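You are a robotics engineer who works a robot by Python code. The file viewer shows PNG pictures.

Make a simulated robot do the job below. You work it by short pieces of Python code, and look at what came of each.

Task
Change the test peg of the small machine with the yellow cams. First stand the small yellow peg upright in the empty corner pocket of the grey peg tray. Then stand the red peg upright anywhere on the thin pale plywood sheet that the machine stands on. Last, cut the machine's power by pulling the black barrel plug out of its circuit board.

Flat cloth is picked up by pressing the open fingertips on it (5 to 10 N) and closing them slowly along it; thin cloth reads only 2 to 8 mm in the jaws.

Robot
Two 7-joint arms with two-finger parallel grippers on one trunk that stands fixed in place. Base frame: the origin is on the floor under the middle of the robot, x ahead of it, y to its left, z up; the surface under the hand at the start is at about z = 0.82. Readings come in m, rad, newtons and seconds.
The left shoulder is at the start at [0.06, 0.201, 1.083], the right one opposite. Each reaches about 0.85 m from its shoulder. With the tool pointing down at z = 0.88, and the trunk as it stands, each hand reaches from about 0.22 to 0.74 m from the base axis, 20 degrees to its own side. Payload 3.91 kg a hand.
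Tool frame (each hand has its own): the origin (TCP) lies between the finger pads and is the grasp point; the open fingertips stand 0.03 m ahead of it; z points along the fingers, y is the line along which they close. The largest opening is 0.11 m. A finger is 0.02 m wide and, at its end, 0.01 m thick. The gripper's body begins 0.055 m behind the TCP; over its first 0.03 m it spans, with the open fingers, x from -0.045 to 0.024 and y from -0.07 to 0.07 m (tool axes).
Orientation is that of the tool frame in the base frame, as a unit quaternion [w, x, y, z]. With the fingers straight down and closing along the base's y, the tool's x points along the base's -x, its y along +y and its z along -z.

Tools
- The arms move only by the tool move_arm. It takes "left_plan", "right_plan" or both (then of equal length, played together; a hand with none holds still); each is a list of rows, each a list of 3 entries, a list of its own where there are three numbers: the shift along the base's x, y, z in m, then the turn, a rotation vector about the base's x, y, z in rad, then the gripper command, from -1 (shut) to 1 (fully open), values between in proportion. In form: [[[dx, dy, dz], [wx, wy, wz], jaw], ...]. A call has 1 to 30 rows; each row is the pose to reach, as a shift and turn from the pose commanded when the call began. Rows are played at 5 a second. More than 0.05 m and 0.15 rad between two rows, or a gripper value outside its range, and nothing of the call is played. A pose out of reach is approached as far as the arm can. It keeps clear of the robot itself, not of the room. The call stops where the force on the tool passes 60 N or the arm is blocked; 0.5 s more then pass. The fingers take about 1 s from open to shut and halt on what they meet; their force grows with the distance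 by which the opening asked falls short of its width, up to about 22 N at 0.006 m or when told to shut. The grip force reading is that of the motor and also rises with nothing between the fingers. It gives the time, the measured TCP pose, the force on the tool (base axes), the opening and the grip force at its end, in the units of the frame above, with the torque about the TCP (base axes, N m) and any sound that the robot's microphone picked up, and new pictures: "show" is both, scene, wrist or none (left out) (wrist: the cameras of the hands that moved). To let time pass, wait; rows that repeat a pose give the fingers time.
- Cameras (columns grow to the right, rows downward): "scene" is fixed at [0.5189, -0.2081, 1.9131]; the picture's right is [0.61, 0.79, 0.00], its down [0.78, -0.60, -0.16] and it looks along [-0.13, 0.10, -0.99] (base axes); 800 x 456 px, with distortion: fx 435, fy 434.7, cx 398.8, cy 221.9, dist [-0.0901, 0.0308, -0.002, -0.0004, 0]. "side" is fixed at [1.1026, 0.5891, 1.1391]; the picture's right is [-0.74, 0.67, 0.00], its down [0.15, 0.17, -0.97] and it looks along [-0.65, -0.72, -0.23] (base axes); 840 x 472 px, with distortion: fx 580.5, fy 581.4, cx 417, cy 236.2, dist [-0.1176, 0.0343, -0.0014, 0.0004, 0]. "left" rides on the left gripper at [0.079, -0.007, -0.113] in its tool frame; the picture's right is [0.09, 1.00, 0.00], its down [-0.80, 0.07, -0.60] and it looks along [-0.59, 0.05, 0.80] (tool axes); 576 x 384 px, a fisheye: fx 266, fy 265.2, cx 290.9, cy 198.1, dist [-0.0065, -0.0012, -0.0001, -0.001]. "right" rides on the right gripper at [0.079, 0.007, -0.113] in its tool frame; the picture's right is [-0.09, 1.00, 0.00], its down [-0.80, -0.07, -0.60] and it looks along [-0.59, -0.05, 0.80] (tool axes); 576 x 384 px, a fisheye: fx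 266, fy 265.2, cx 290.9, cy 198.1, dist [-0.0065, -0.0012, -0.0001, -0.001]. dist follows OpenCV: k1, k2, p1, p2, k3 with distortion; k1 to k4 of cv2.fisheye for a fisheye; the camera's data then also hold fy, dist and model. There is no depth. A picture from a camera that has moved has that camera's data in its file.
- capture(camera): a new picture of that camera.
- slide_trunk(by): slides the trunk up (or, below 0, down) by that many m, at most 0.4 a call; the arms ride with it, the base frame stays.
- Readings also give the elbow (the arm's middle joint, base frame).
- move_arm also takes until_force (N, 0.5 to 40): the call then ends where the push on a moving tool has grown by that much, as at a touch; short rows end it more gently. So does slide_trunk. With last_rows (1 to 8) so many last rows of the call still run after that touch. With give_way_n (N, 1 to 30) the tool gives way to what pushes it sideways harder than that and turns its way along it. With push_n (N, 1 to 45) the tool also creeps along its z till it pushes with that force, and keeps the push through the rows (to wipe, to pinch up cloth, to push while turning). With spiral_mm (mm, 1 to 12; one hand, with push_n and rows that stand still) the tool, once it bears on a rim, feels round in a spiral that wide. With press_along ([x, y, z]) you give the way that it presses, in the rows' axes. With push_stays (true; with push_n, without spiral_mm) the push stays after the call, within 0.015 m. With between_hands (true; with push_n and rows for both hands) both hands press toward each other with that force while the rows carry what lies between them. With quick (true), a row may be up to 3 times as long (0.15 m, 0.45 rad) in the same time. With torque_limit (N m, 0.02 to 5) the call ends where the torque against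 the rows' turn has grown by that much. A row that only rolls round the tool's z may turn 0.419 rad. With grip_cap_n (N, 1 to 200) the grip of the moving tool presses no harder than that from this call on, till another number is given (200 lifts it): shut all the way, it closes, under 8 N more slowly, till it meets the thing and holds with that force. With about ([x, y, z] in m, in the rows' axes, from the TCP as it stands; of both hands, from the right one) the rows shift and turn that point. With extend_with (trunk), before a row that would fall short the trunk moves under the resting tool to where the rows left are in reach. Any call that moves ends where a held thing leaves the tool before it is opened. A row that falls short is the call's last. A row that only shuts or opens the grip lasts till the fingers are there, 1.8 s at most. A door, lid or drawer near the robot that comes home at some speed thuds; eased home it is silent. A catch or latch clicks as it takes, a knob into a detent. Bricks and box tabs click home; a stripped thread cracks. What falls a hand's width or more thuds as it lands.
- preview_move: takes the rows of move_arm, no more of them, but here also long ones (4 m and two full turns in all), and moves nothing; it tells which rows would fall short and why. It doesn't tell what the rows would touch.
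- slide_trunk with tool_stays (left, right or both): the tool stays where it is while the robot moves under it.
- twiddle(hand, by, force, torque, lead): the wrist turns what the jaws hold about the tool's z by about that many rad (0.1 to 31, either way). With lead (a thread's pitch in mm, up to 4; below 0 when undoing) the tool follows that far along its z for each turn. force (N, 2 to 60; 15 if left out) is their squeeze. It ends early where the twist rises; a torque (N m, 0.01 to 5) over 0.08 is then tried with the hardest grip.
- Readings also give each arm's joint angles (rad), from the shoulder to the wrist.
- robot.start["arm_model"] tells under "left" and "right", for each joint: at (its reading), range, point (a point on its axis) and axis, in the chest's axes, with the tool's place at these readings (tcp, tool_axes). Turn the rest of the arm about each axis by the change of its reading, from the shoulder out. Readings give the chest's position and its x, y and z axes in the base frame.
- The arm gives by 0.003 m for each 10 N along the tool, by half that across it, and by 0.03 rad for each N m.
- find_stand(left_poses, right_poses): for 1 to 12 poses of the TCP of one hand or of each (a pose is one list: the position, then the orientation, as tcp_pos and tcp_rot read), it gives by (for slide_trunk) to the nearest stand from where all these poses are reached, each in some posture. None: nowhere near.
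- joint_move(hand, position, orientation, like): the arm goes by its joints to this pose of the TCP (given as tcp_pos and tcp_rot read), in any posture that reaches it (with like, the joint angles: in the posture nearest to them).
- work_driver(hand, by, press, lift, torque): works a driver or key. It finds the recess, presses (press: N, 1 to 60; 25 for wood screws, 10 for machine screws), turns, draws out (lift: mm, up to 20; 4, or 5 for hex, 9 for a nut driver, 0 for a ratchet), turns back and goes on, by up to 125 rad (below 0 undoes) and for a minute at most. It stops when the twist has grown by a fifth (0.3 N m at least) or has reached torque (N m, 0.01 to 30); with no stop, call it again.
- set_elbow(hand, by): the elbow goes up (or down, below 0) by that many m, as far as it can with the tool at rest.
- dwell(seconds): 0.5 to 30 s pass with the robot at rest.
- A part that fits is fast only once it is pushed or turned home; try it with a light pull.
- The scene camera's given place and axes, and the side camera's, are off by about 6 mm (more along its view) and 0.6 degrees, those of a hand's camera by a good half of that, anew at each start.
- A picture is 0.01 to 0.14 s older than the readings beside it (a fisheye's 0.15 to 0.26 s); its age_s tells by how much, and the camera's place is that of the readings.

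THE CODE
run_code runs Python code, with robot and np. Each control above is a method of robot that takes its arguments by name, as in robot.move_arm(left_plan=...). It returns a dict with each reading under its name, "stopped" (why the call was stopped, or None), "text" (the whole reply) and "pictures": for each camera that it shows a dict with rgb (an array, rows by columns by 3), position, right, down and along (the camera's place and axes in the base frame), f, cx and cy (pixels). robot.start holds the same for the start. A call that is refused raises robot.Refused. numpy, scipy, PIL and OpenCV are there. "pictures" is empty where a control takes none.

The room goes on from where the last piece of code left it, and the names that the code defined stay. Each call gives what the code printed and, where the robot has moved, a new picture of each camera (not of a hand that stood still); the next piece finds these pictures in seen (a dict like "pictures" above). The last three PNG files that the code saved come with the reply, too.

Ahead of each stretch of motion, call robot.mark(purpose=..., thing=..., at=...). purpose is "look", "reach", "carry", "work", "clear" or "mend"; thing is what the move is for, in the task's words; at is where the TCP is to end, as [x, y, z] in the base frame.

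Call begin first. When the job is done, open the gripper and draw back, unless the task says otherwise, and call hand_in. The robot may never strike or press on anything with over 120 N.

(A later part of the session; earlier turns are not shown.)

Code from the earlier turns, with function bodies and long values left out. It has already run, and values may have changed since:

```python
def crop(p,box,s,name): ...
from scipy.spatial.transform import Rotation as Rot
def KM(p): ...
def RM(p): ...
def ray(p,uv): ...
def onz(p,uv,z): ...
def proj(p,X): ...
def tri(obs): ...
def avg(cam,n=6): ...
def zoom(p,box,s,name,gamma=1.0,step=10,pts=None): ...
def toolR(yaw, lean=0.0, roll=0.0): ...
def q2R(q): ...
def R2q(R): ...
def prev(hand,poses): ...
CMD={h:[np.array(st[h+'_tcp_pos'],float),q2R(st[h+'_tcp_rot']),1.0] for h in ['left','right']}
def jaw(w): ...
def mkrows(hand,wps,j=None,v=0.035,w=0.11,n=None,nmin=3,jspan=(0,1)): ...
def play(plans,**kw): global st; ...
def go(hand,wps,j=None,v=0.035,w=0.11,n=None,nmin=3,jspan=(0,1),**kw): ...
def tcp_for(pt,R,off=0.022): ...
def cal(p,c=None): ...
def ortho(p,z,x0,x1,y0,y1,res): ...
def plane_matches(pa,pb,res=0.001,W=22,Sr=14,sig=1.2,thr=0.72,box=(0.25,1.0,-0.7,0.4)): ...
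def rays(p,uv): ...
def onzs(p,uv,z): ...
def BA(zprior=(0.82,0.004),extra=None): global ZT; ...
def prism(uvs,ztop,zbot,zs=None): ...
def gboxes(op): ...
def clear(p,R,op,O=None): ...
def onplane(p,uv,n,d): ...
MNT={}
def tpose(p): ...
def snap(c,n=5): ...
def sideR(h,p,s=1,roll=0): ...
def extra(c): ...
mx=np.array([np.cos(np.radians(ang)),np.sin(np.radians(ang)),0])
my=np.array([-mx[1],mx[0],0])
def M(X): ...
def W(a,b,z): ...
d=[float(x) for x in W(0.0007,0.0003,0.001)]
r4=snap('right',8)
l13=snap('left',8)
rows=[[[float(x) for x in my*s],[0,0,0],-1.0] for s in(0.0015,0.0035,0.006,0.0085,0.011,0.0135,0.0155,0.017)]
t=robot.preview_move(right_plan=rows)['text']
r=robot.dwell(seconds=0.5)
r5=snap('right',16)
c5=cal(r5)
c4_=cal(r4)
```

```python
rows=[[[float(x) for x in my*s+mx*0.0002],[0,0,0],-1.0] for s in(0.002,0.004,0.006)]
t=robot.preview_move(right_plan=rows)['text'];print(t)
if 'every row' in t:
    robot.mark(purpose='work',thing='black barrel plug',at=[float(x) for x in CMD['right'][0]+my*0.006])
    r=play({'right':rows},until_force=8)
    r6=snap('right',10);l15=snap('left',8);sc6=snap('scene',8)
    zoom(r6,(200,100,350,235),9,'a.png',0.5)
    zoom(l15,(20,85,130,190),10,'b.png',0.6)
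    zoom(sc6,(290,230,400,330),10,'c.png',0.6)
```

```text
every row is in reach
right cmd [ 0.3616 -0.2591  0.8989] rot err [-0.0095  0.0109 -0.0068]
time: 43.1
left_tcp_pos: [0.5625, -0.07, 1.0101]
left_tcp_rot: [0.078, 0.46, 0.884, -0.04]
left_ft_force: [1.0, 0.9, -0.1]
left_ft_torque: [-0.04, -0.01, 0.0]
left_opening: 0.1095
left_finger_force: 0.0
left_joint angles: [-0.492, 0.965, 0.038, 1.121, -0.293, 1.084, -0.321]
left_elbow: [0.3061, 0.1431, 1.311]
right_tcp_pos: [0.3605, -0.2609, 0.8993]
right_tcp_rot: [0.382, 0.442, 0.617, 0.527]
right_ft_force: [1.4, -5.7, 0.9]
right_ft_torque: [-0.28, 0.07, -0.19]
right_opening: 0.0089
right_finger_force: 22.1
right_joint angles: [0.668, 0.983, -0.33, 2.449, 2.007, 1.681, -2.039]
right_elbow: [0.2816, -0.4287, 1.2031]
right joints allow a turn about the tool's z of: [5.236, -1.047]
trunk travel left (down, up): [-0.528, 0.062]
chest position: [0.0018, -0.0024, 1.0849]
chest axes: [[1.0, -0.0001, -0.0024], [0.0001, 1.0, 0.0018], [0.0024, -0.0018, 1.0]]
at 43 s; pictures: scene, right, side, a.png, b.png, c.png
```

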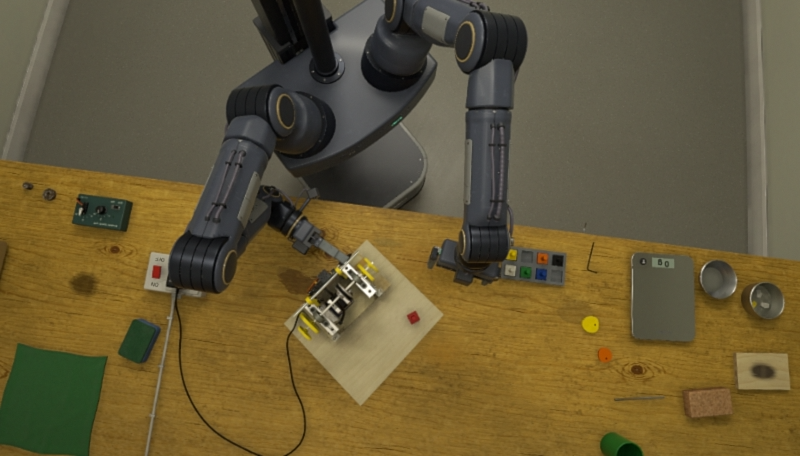

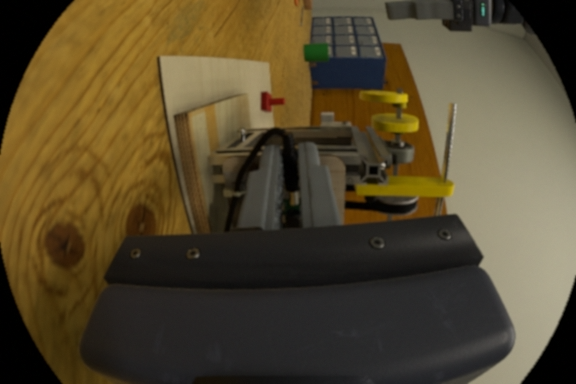

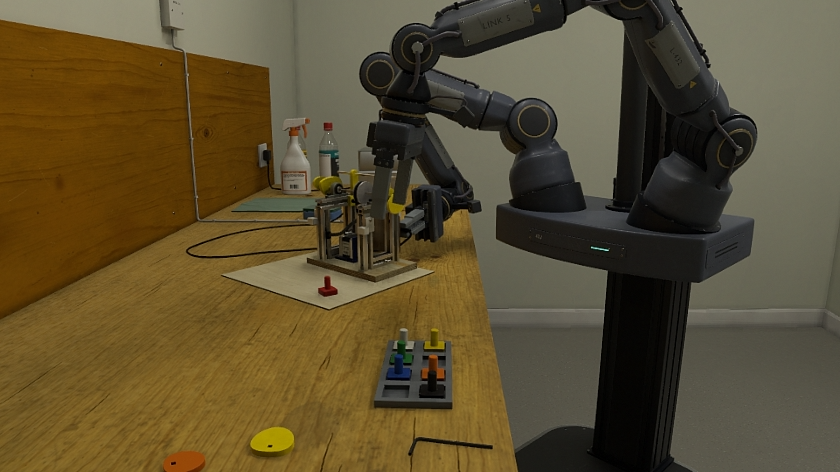

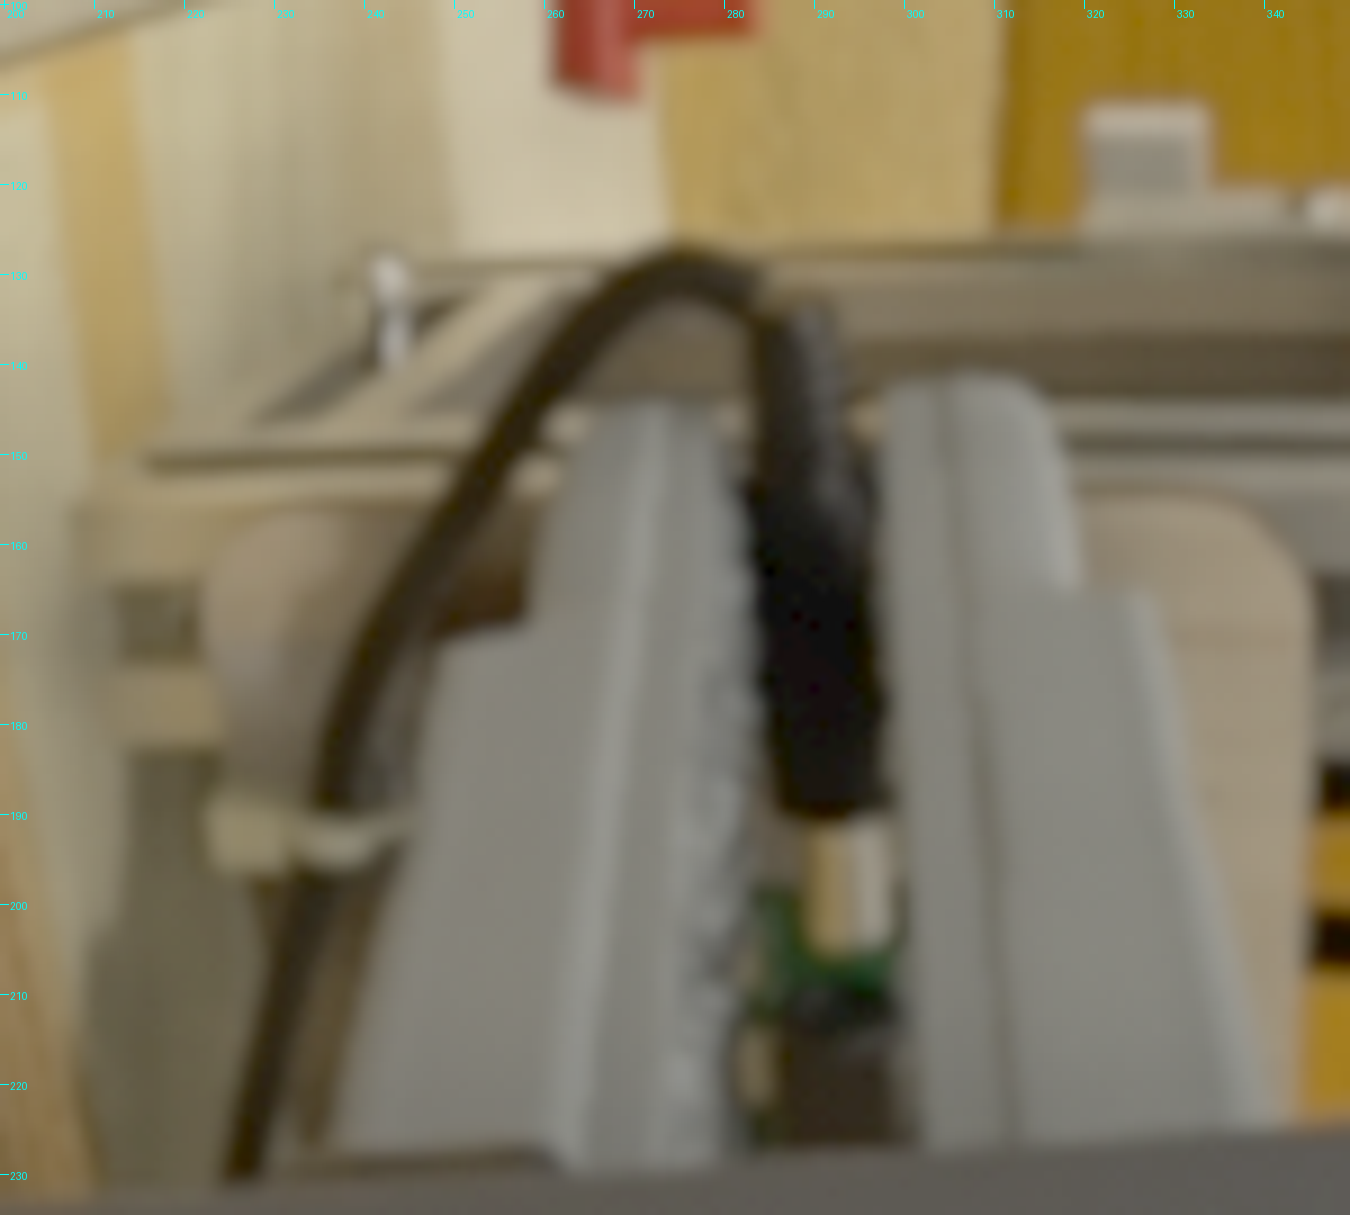

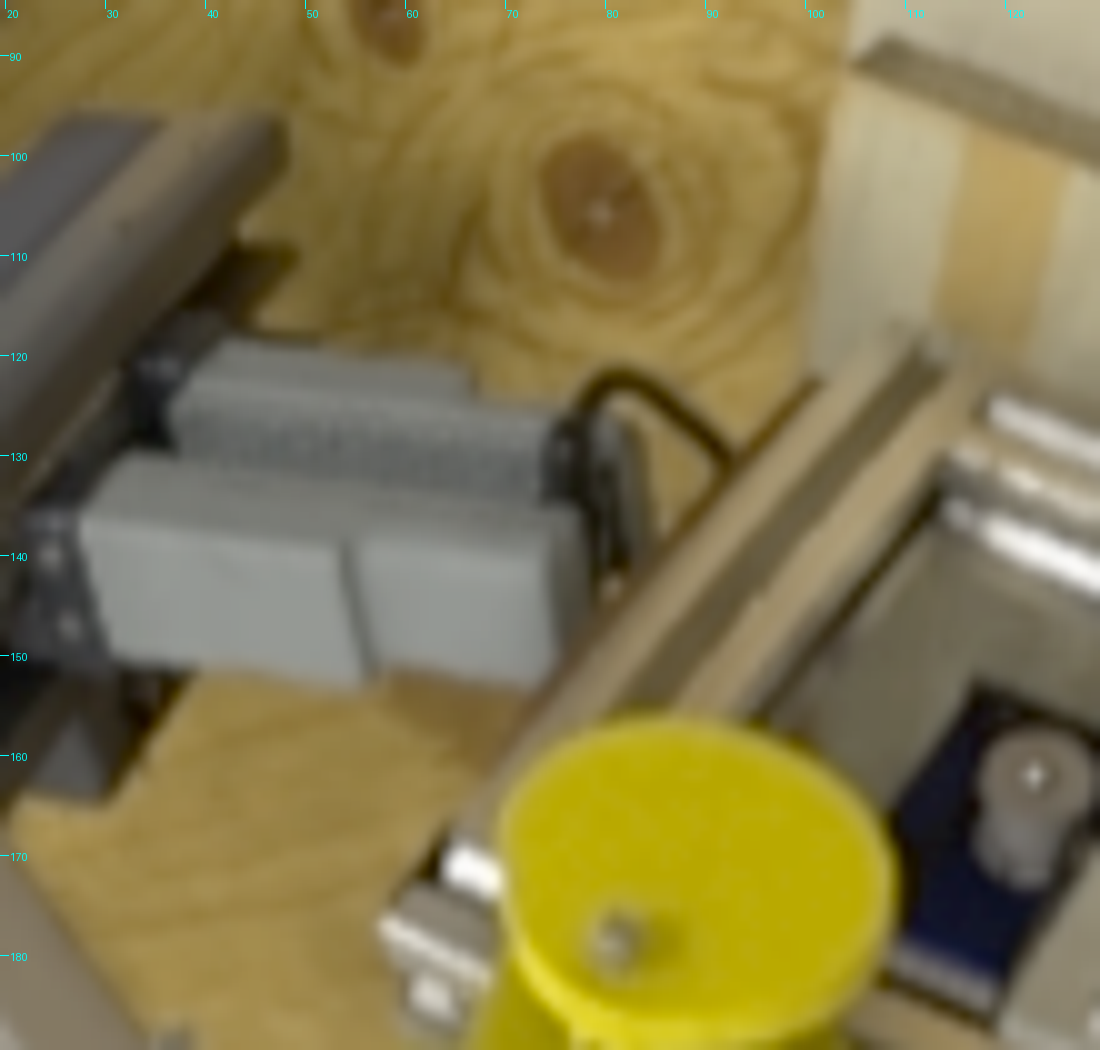

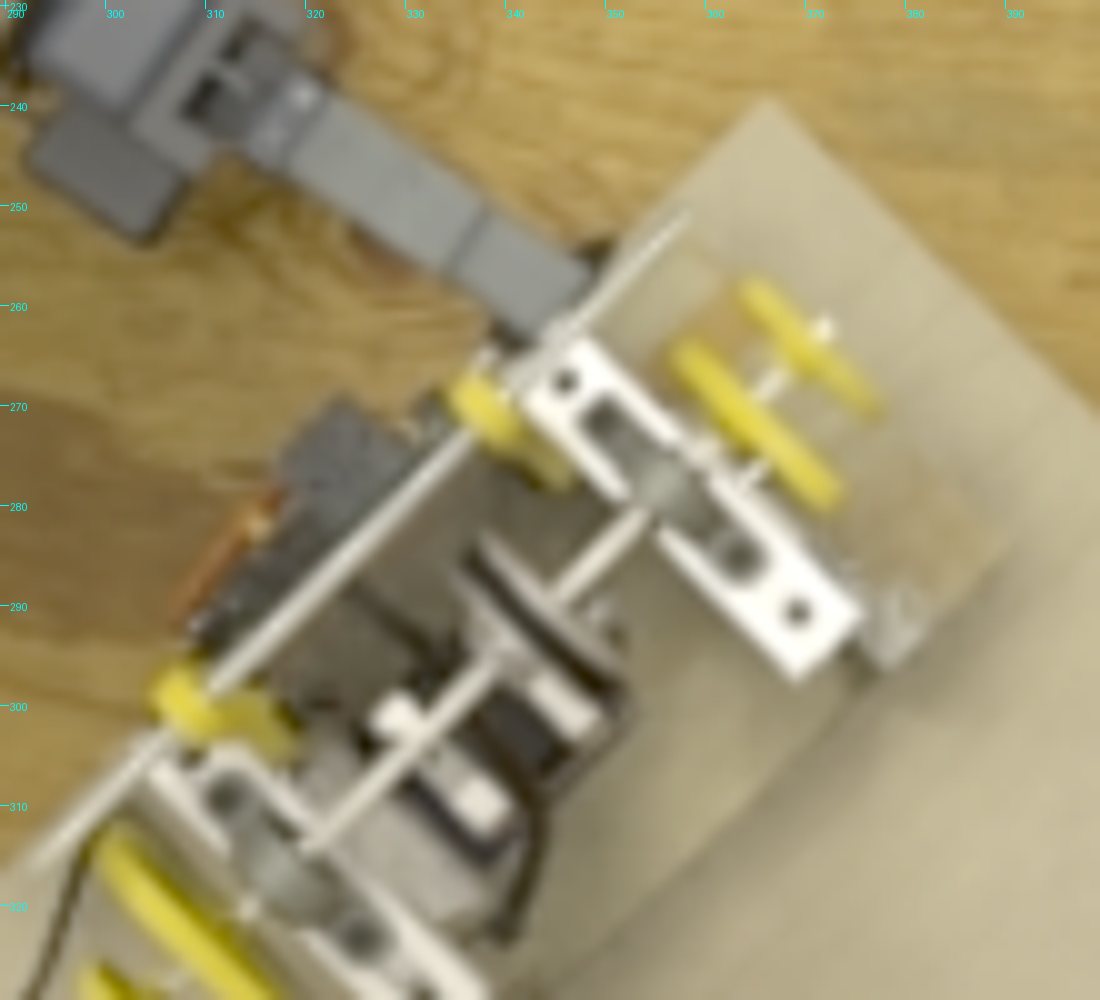

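```python
p0,R0,_=CMD['right']
tail=W(0.340,-0.290,0.8955)
def ease(roll,pitch,d):
    Q=Rot.from_rotvec(my*np.radians(pitch))*Rot.from_rotvec(mx*np.radians(roll))
    return tail+Q.apply(p0-tail)+W(*d),Q*R0
wps=[ease(-10,3,(-0.006,-0.001,0)),ease(-25,7,(-0.011,-0.004,0.001)),ease(-45,12,(-0.014,-0.008,0.002))]
rows=mkrows('right',wps,n=10)
def lowest(p,R,op):
    return [round(float(min((p+R.apply([x,y,z]))[2] for x in b[0] for y in b[1] for z in b[2])),3) for b in gboxes(op)]
for p,R in wps: print(lowest(p,R,0.009),max((p+R.apply([x,y,0.03]))@mx for x in(-.01,.01) for y in(-.015,.015)))
t=robot.preview_move(right_plan=rows)['text'];print(t)
if 'every row' in t and min(lowest(*wps[-1],0.009))>0.835:
    robot.mark(purpose='carry',thing='black barrel plug',at=[float(x) for x in wps[-1][0]])
    r=play({'right':rows},until_force=9)
    r7=snap('right',10);l16=snap('left',8);s16=snap('side',8)
    zoom(r7,(200,100,370,235),8,'a.png',0.5)
    zoom(l16,(20,85,130,190),10,'b.png',0.6)
    zoom(s16,(380,170,500,280),9,'c.png',0.6)
```

```text
[0.848, 0.897, 0.881, 0.883, 0.9, 0.882, 0.905, 0.881, 0.877] 0.34521012838965387
[0.862, 0.912, 0.893, 0.878, 0.902, 0.886, 0.909, 0.887, 0.893] 0.34208446796236935
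[0.885, 0.93, 0.91, 0.873, 0.904, 0.891, 0.913, 0.897, 0.916] 0.34194735319990804
every row is in reach
right cmd [ 0.3518 -0.2598  0.9197] rot err [ 0.0004 -0.0017  0.0001]
time: 45.6
left_tcp_pos: [0.5624, -0.0697, 1.0101]
left_tcp_rot: [0.078, 0.46, 0.884, -0.04]
left_ft_force: [0.0, -0.3, 0.3]
left_ft_torque: [0.03, 0.0, -0.01]
left_opening: 0.1095
left_finger_force: 0.1
left_joint angles: [-0.492, 0.967, 0.038, 1.117, -0.293, 1.086, -0.321]
left_elbow: [0.306, 0.1441, 1.3119]
right_tcp_pos: [0.3505, -0.2597, 0.9203]
right_tcp_rot: [0.479, 0.249, 0.804, 0.25]
right_ft_force: [2.3, -0.3, -0.8]
right_ft_torque: [-0.02, -0.03, -0.04]
right_opening: 0.0089
right_finger_force: 21.9
right_joint angles: [0.351, 0.75, -0.492, 2.655, 2.344, 1.48, -2.649]
right_elbow: [0.2762, -0.3599, 1.2911]
right joints allow a turn about the tool's z of: [6.283, -0.873]
trunk travel left (down, up): [-0.528, 0.062]
chest position: [0.0022, -0.0014, 1.0845]
chest axes: [[1.0, 0.0, -0.0022], [0.0, 1.0, 0.001], [0.0022, -0.001, 1.0]]
at 46 s; pictures: scene, right, side, a.png, b.png, c.png
```

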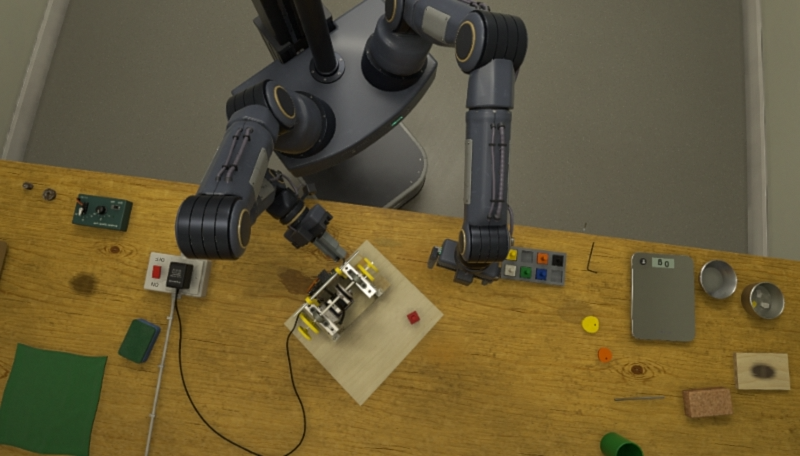

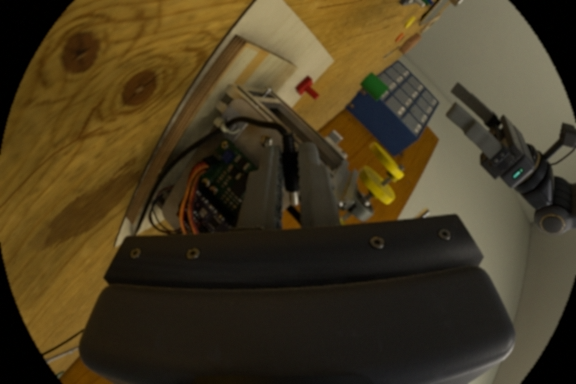

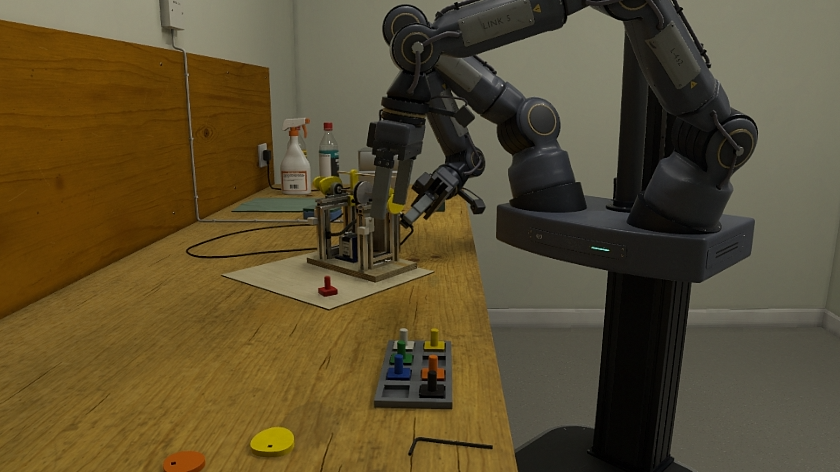

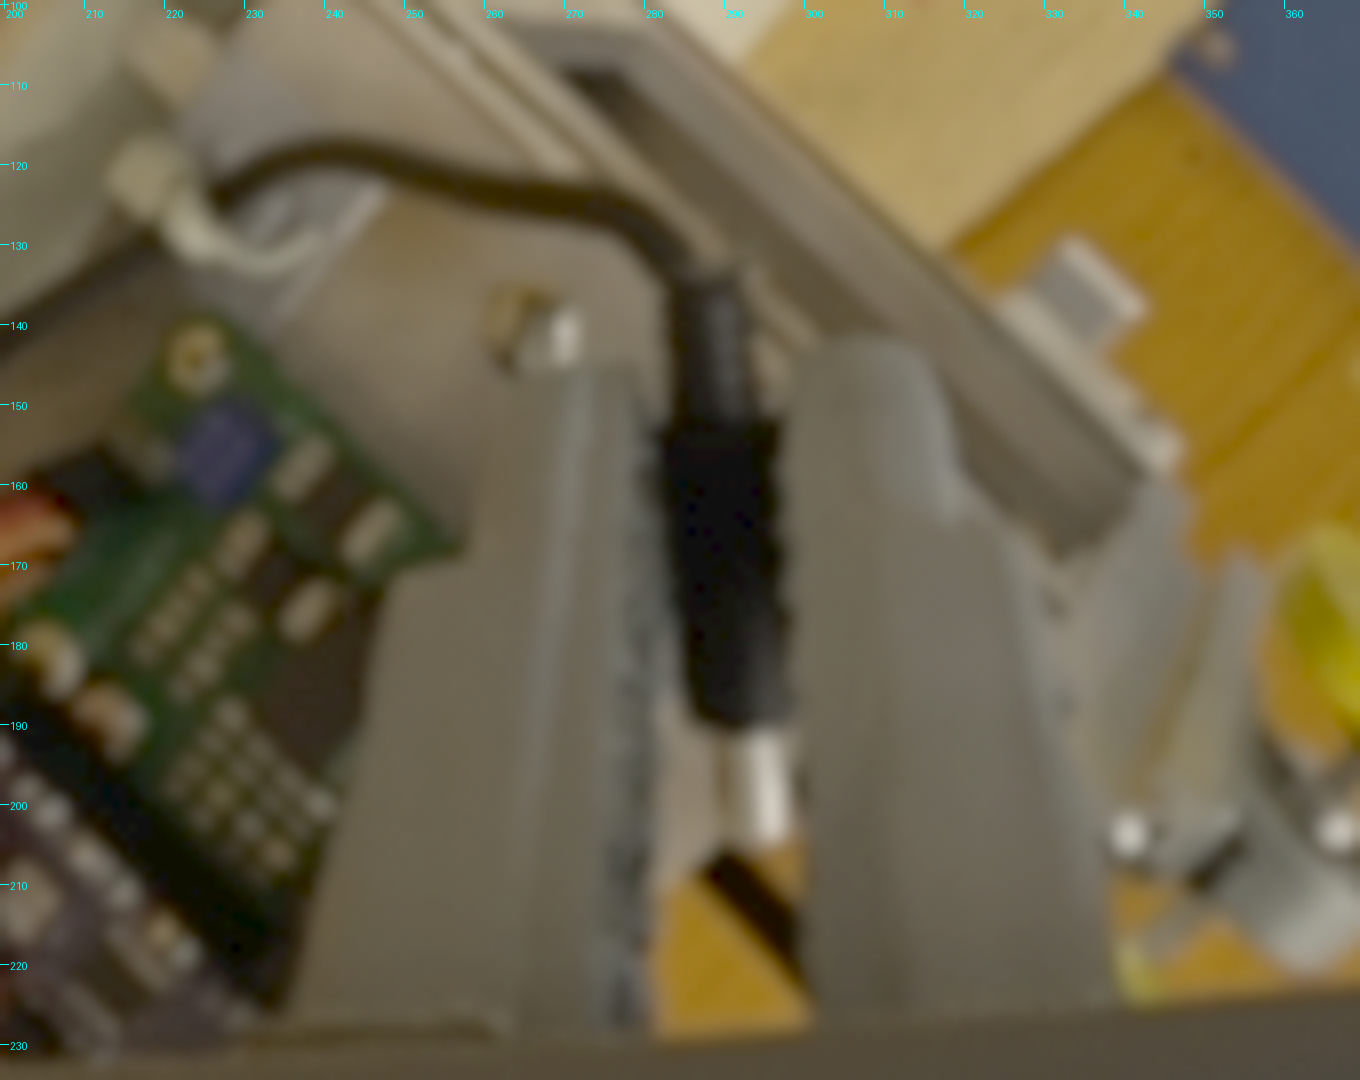

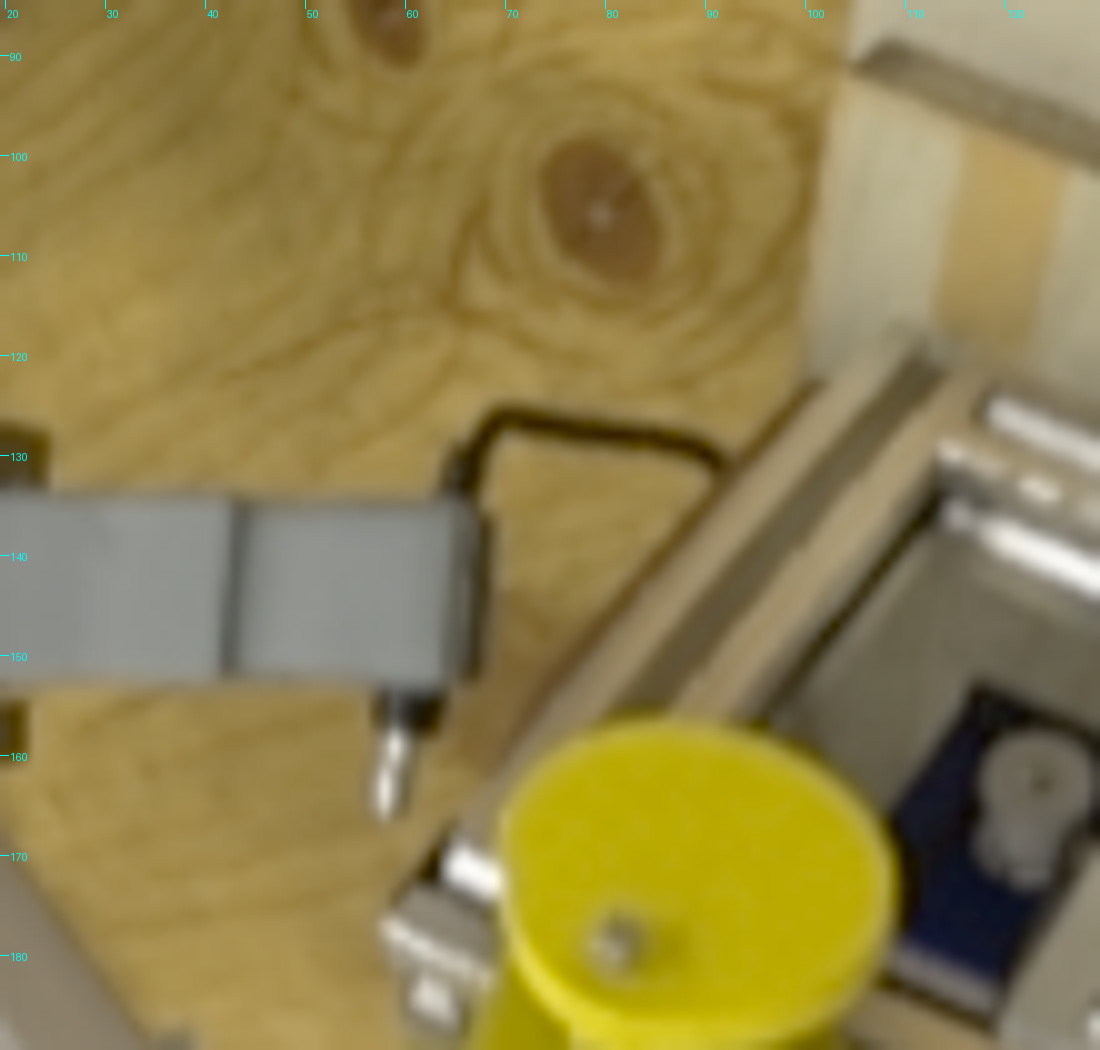

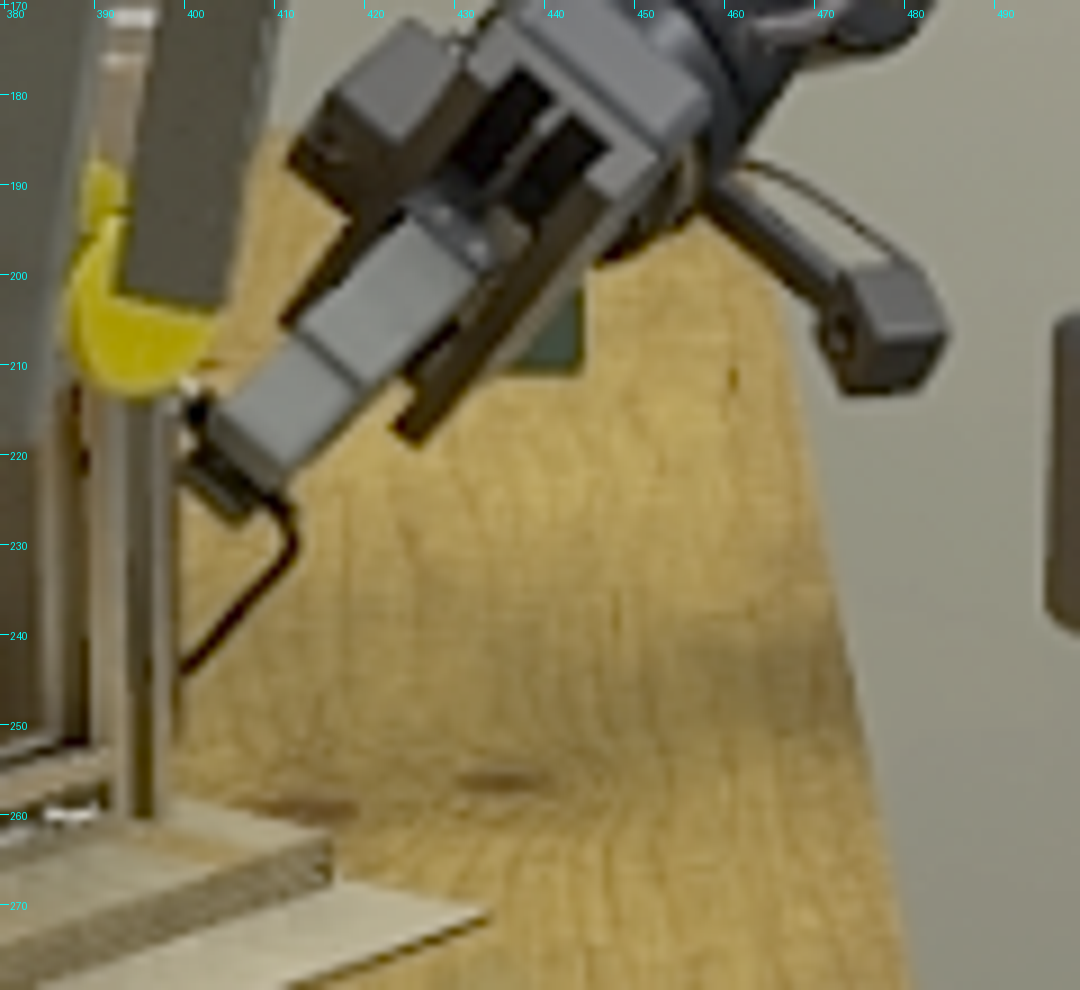

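```python
robot.mark(purpose='clear',thing='black barrel plug',at=[0.31,-0.35,1.0])
r=play({'right':[[[0,0,0],[0,0,0],jaw(0.024)]]})
r8=snap('right',10);l17=snap('left',8);s17=snap('side',8)
zoom(r8,(200,100,370,235),8,'a.png',0.5)
zoom(l17,(20,85,130,190),10,'b.png',0.6)
zoom(s17,(380,170,500,280),9,'c.png',0.6)
```

```text
right cmd [ 0.3518 -0.2598  0.9197] rot err [ 0.0009 -0.0001  0.0006]
time: 47.1
left_tcp_pos: [0.5624, -0.0696, 1.0101]
left_tcp_rot: [0.078, 0.46, 0.884, -0.04]
left_ft_force: [0.2, 0.4, 0.3]
left_mean force: [-0.15, 0.04, 0.0]
left_ft_torque: [-0.01, 0.02, 0.0]
left_opening: 0.1095
left_finger_force: 0.1
left_joint angles: [-0.492, 0.969, 0.038, 1.117, -0.293, 1.086, -0.321]
left_elbow: [0.306, 0.1441, 1.3119]
right_tcp_pos: [0.3505, -0.2596, 0.9198]
right_tcp_rot: [0.478, 0.249, 0.804, 0.25]
right_ft_force: [0.0, -0.1, -0.1]
right_mean force: [0.65, -0.2, -0.62]
right_ft_torque: [0.01, 0.01, 0.0]
right_opening: 0.0244
right_finger_force: 0.0
right_joint angles: [0.351, 0.752, -0.49, 2.653, 2.344, 1.48, -2.648]
right_elbow: [0.2744, -0.3607, 1.2914]
right joints allow a turn about the tool's z of: [6.283, -0.873]
trunk travel left (down, up): [-0.528, 0.062]
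chest position: [0.002, -0.0014, 1.0845]
chest axes: [[1.0, 0.0, -0.0021], [0.0, 1.0, 0.001], [0.0021, -0.001, 1.0]]
at 47 s; pictures: scene, right, side, a.png, b.png, c.png
```

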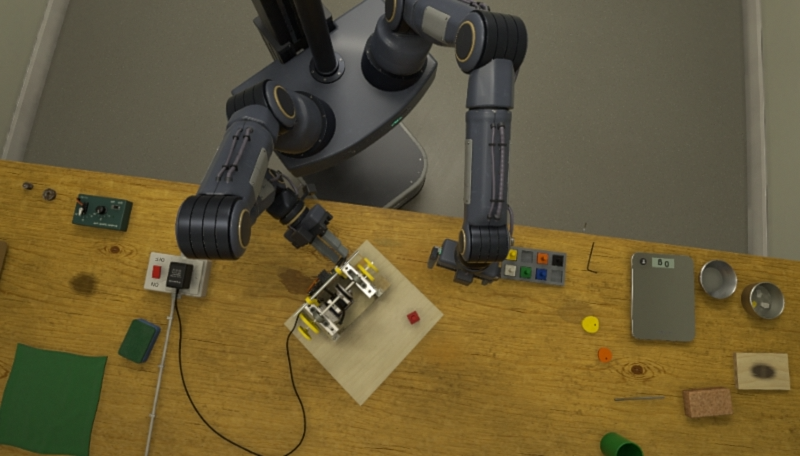

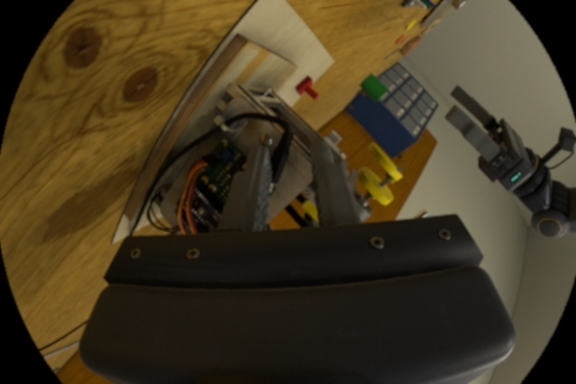

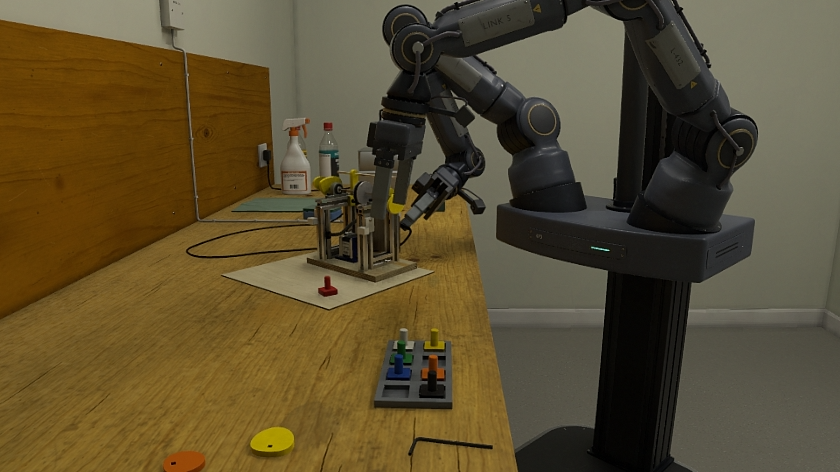

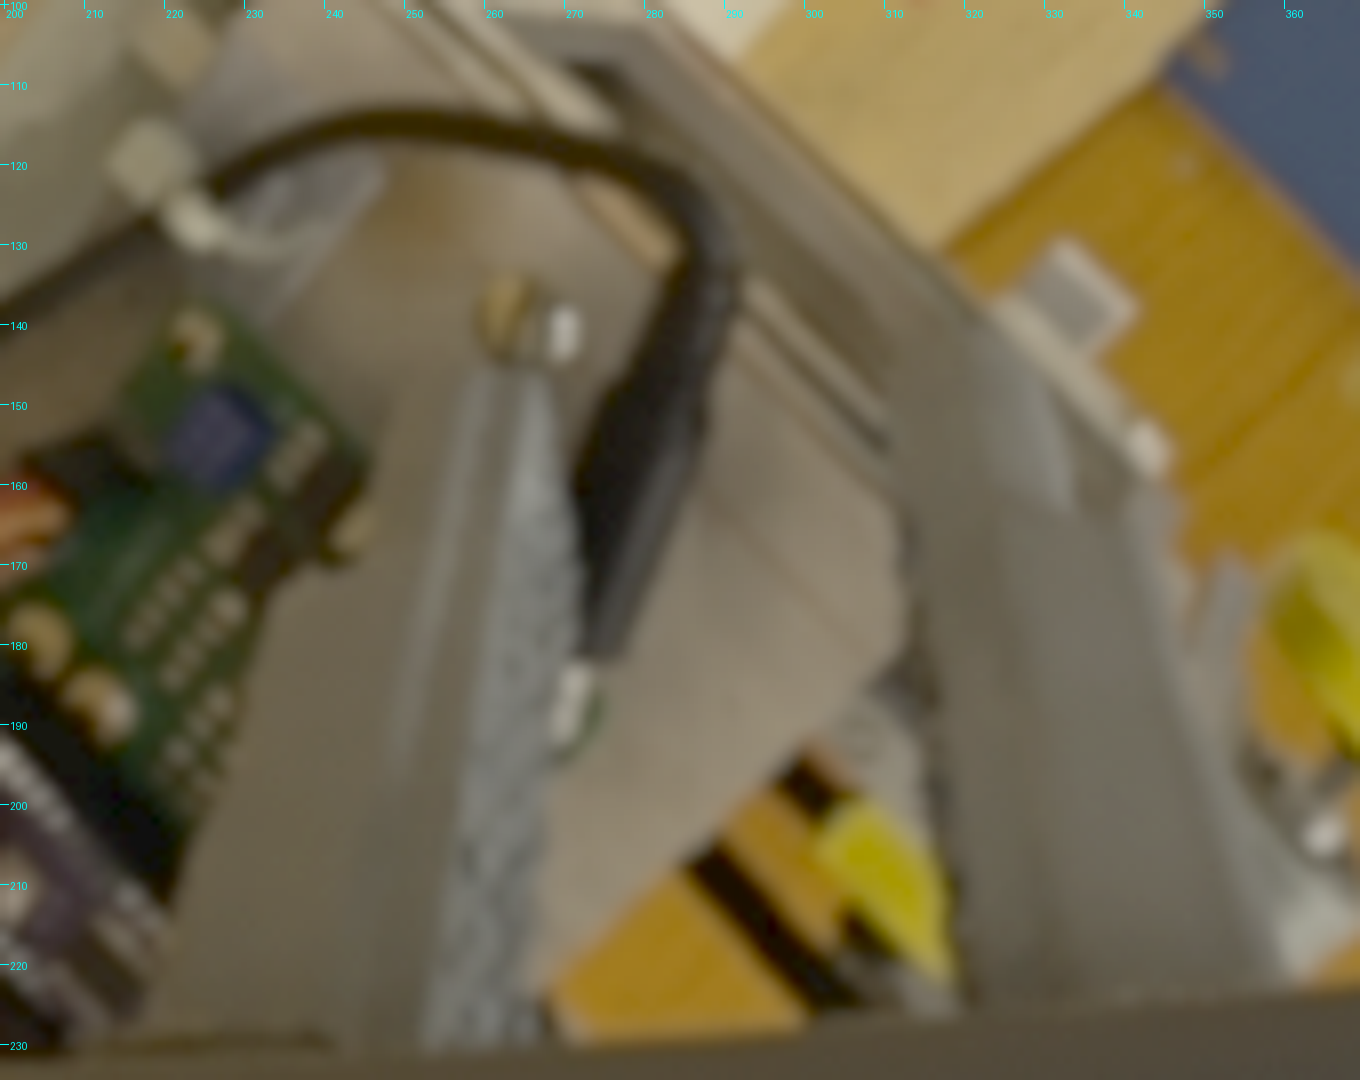

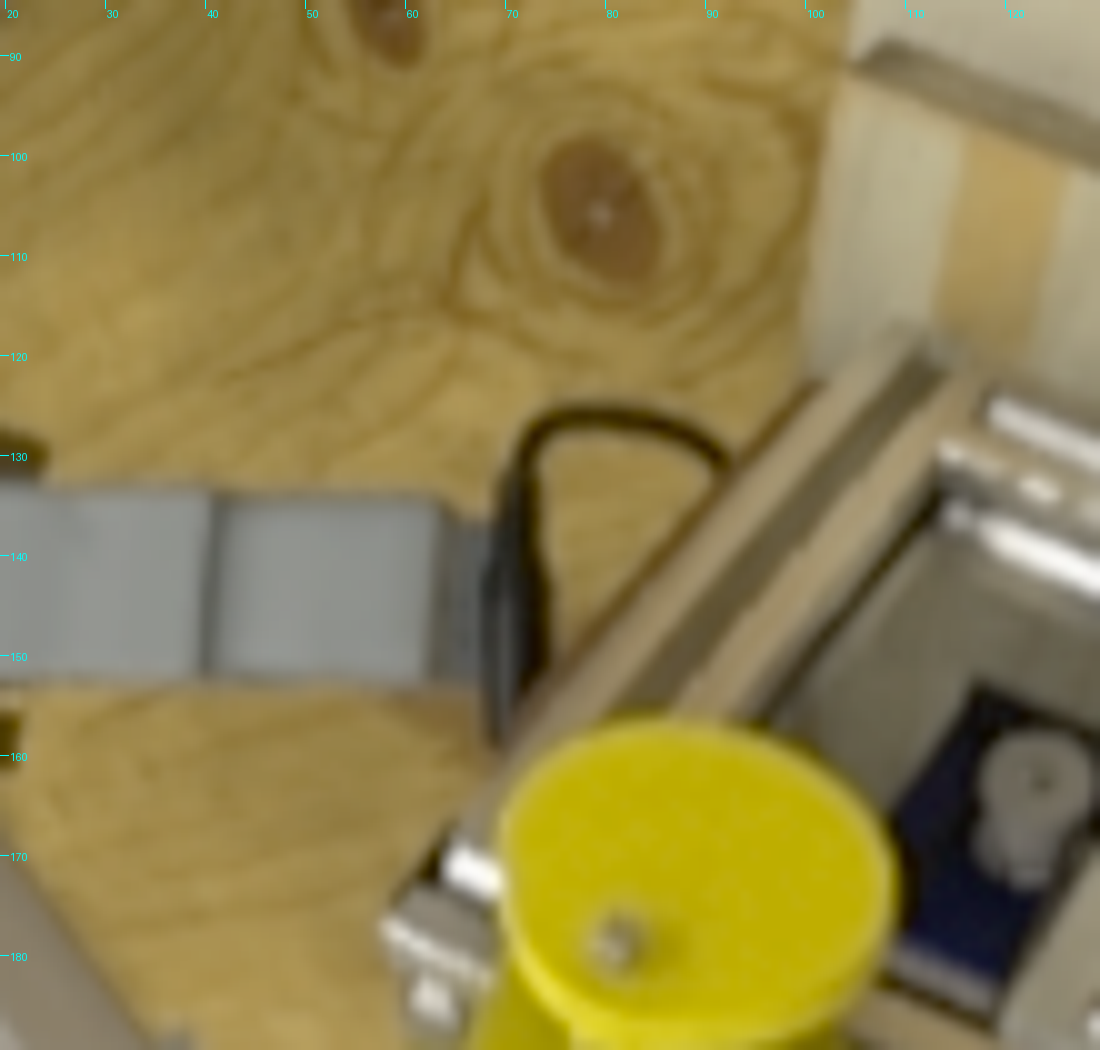

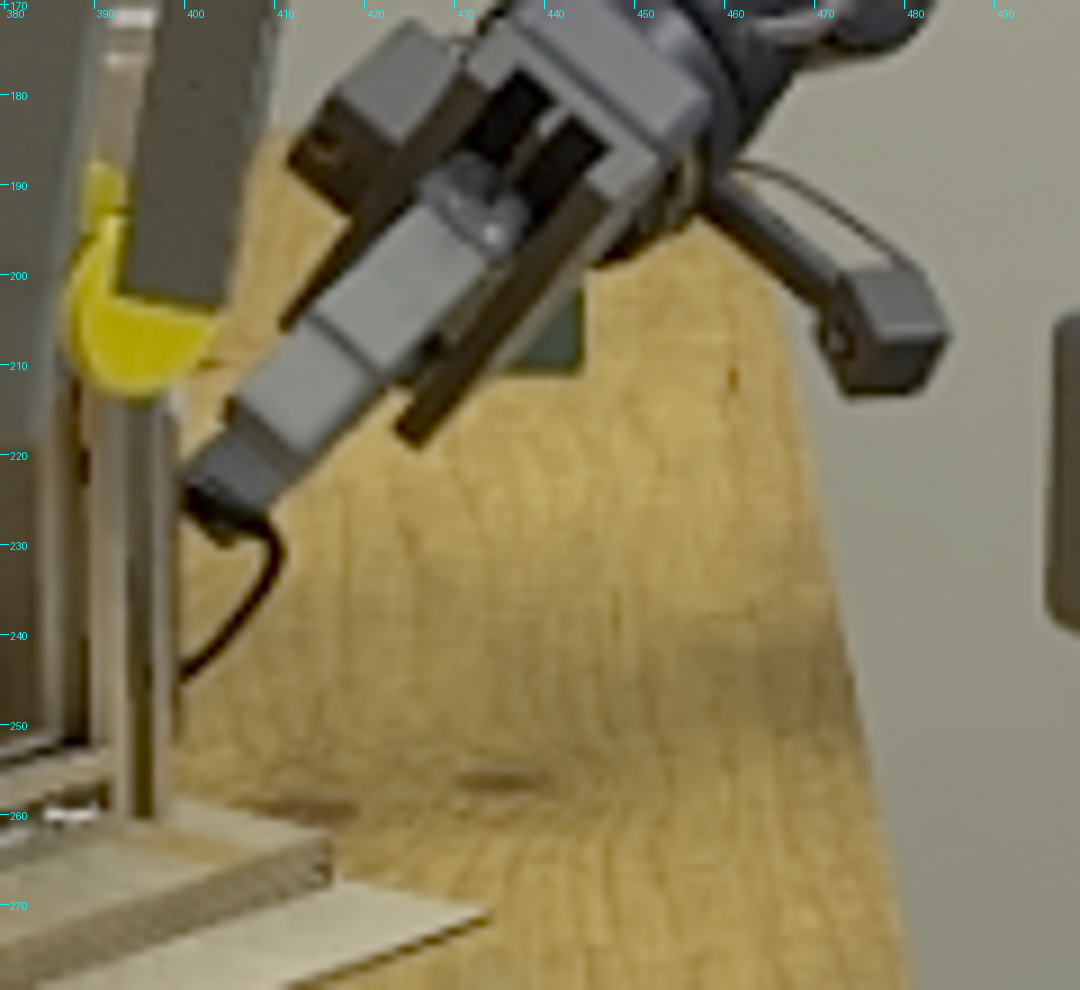

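```python
p0,R0,_=CMD['right'];tip=p0+R0.apply([0,0,0.03])
Ra=Rot.from_euler('z',7,degrees=True)*R0;pa=tip-R0.apply([0,0,0.02])-Ra.apply([0,0,0.03])
Rb=Rot.from_euler('z',15,degrees=True)*R0*Rot.from_euler('z',8,degrees=True);pb=tip-R0.apply([0,0,0.045])+[0,-0.006,0.004]-Rb.apply([0,0,0.03])
Rc=sideR(30,30,1,-20);pc=np.array([0.285,-0.325,0.975])
rows=mkrows('right',[(pa,Ra),(pb,Rb),(pc,Rc)],j=1.0,n=14,jspan=(0.55,1))
t=robot.preview_move(right_plan=rows)['text'];print(t,lowest(pc,Rc,0.11))
q=dict(r8);q['position']=pc+Rc.apply(MNT['right'][0]);q['right'],q['down'],q['along']=(Rc*MNT['right'][1]).as_matrix().T
print(proj(q,W(0.34,-0.33,0.9)))
for r_ in rows:
    p=p0+np.array(r_[0]);R=Rot.from_rotvec(r_[1])*R0;h=(r_[2]+1)*0.0275+0.012
    print(round(max((p+R.apply([x,y,0.03]))@mx for x in(-.01,.01) for y in(-h,h)),3),end=' ')
if 'every row' in t:
    robot.mark(purpose='clear',thing='black barrel plug',at=[float(x) for x in pc])
    r=play({'right':rows})
    r9=snap('right',12);l18=snap('left',8);sc9=snap('scene',8)
    u,v=proj(cal(r9),W(0.34,-0.335,0.895))[0].astype(int)
    zoom(r9,(u-70,max(0,v-60),u+70,v+60),9,'a.png',0.5)
    zoom(l18,(20,85,130,190),10,'b.png',0.6)
    zoom(sc9,(290,230,400,330),10,'c.png',0.6)
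```

```text
right hand would fall short: row 3, 4, 5, 6, 7, 8, 9, 10, 11, 12, 13, 14 (row 3: the arm would meet the robot's body; short by 0.01 m and 0.07 rad; another posture of the arm reaches the last pose; with extend_with the robot looks for a place from which the rows are in reach) [0.942, 0.986, 0.981, 0.971, 1.002, 0.904, 1.013, 0.91, 0.994]
[[280.6884 114.1197]]
0.343 0.339 0.332 0.324 0.316 0.307 0.3 0.294 0.29 0.286 0.282 0.28 0.28 0.282
at 47 s; pictures: scene, side
```

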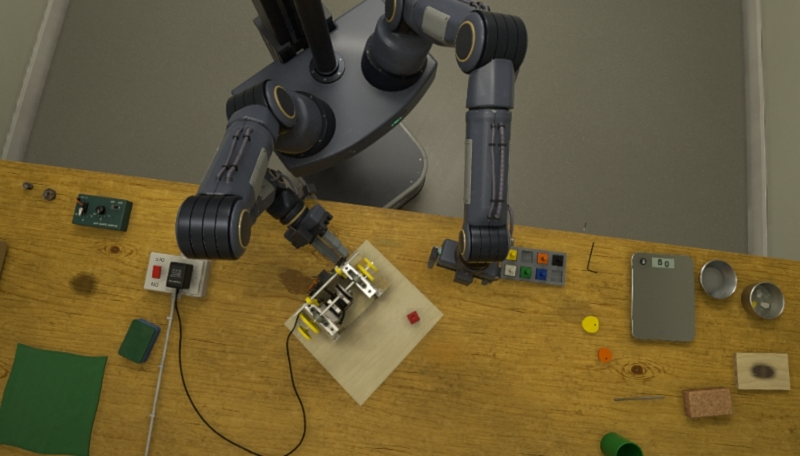

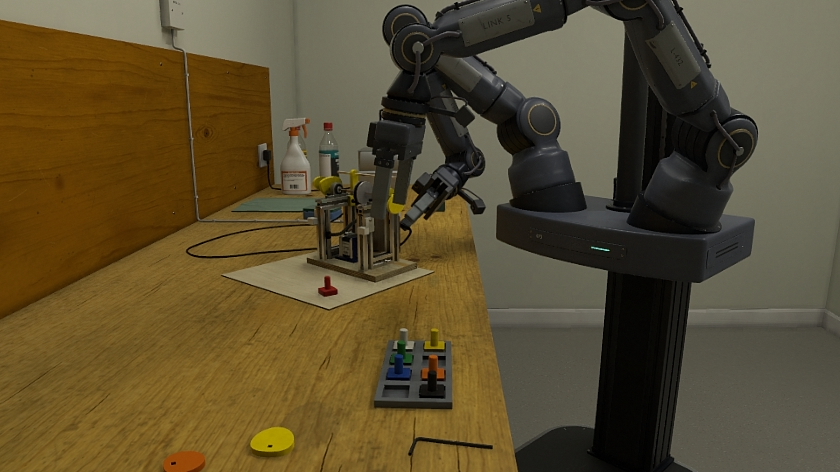

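```python
def retreat(yaw,roll,pc,Rc,n=15):
    Ra=Rot.from_euler('z',yaw,degrees=True)*R0*Rot.from_euler('z',roll,degrees=True);pa=tip-R0.apply([0,0,0.018])-Ra.apply([0,0,0.03])
    Rb=Rot.from_euler('z',yaw*1.7,degrees=True)*R0*Rot.from_euler('z',roll*2,degrees=True);pb=tip-R0.apply([0,0,0.04])+[0,-0.012,0.004]-Rb.apply([0,0,0.03])
    return mkrows('right',[(pa,Ra),(pb,Rb),(pc,Rc)],j=1.0,n=n,jspan=(0.55,1))
print((sideR(10.3,24.6,1).inv()*R0).as_rotvec(degrees=True))
Rc=sideR(30,28,1,-5);pc=np.array([0.295,-0.365,0.975])
q['position']=pc+Rc.apply(MNT['right'][0]);q['right'],q['down'],q['along']=(Rc*MNT['right'][1]).as_matrix().T
print(proj(q,W(0.34,-0.33,0.9)),lowest(pc,Rc,0.11))
for yaw,roll in[(7,10),(12,0),(12,10),(16,6),(20,10)]:
    print(yaw,roll,robot.preview_move(right_plan=retreat(yaw,roll,pc,Rc))['text'])
```

```text
[  0.0841   0.0801 -45.2564]
[[282.5637  75.3739]] [0.941, 0.983, 0.984, 0.991, 1.009, 0.903, 1.019, 0.908, 0.998]
7 10 right hand would fall short: row 3, 4, 5, 6, 7, 8 (row 3: the arm would meet the robot's body; short by 0.004 m and 0.035 rad; another posture of the arm reaches the last pose; with extend_with the robot looks for a place from which the rows are in reach)
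12 0 right hand would fall short: row 3, 4, 5 (row 3: the arm would meet the robot's body; short by 0.006 m and 0.07 rad; another posture of the arm reaches the last pose; with extend_with the robot looks for a place from which the rows are in reach)
12 10 right hand would fall short: row 3, 4, 5, 6, 7, 8, 9 (row 3: the arm would meet the robot's body; short by 0.003 m and 0.035 rad; another posture of the arm reaches the last pose; with extend_with the robot looks for a place from which the rows are in reach)
16 6 right hand would fall short: row 3, 4 (row 3: the arm would meet the robot's body; short by 0.004 m and 0.052 rad; another posture of the arm reaches the last pose; with extend_with the robot looks for a place from which the rows are in reach)
20 10 every row is in reach
at 47 s; pictures: scene, side
```

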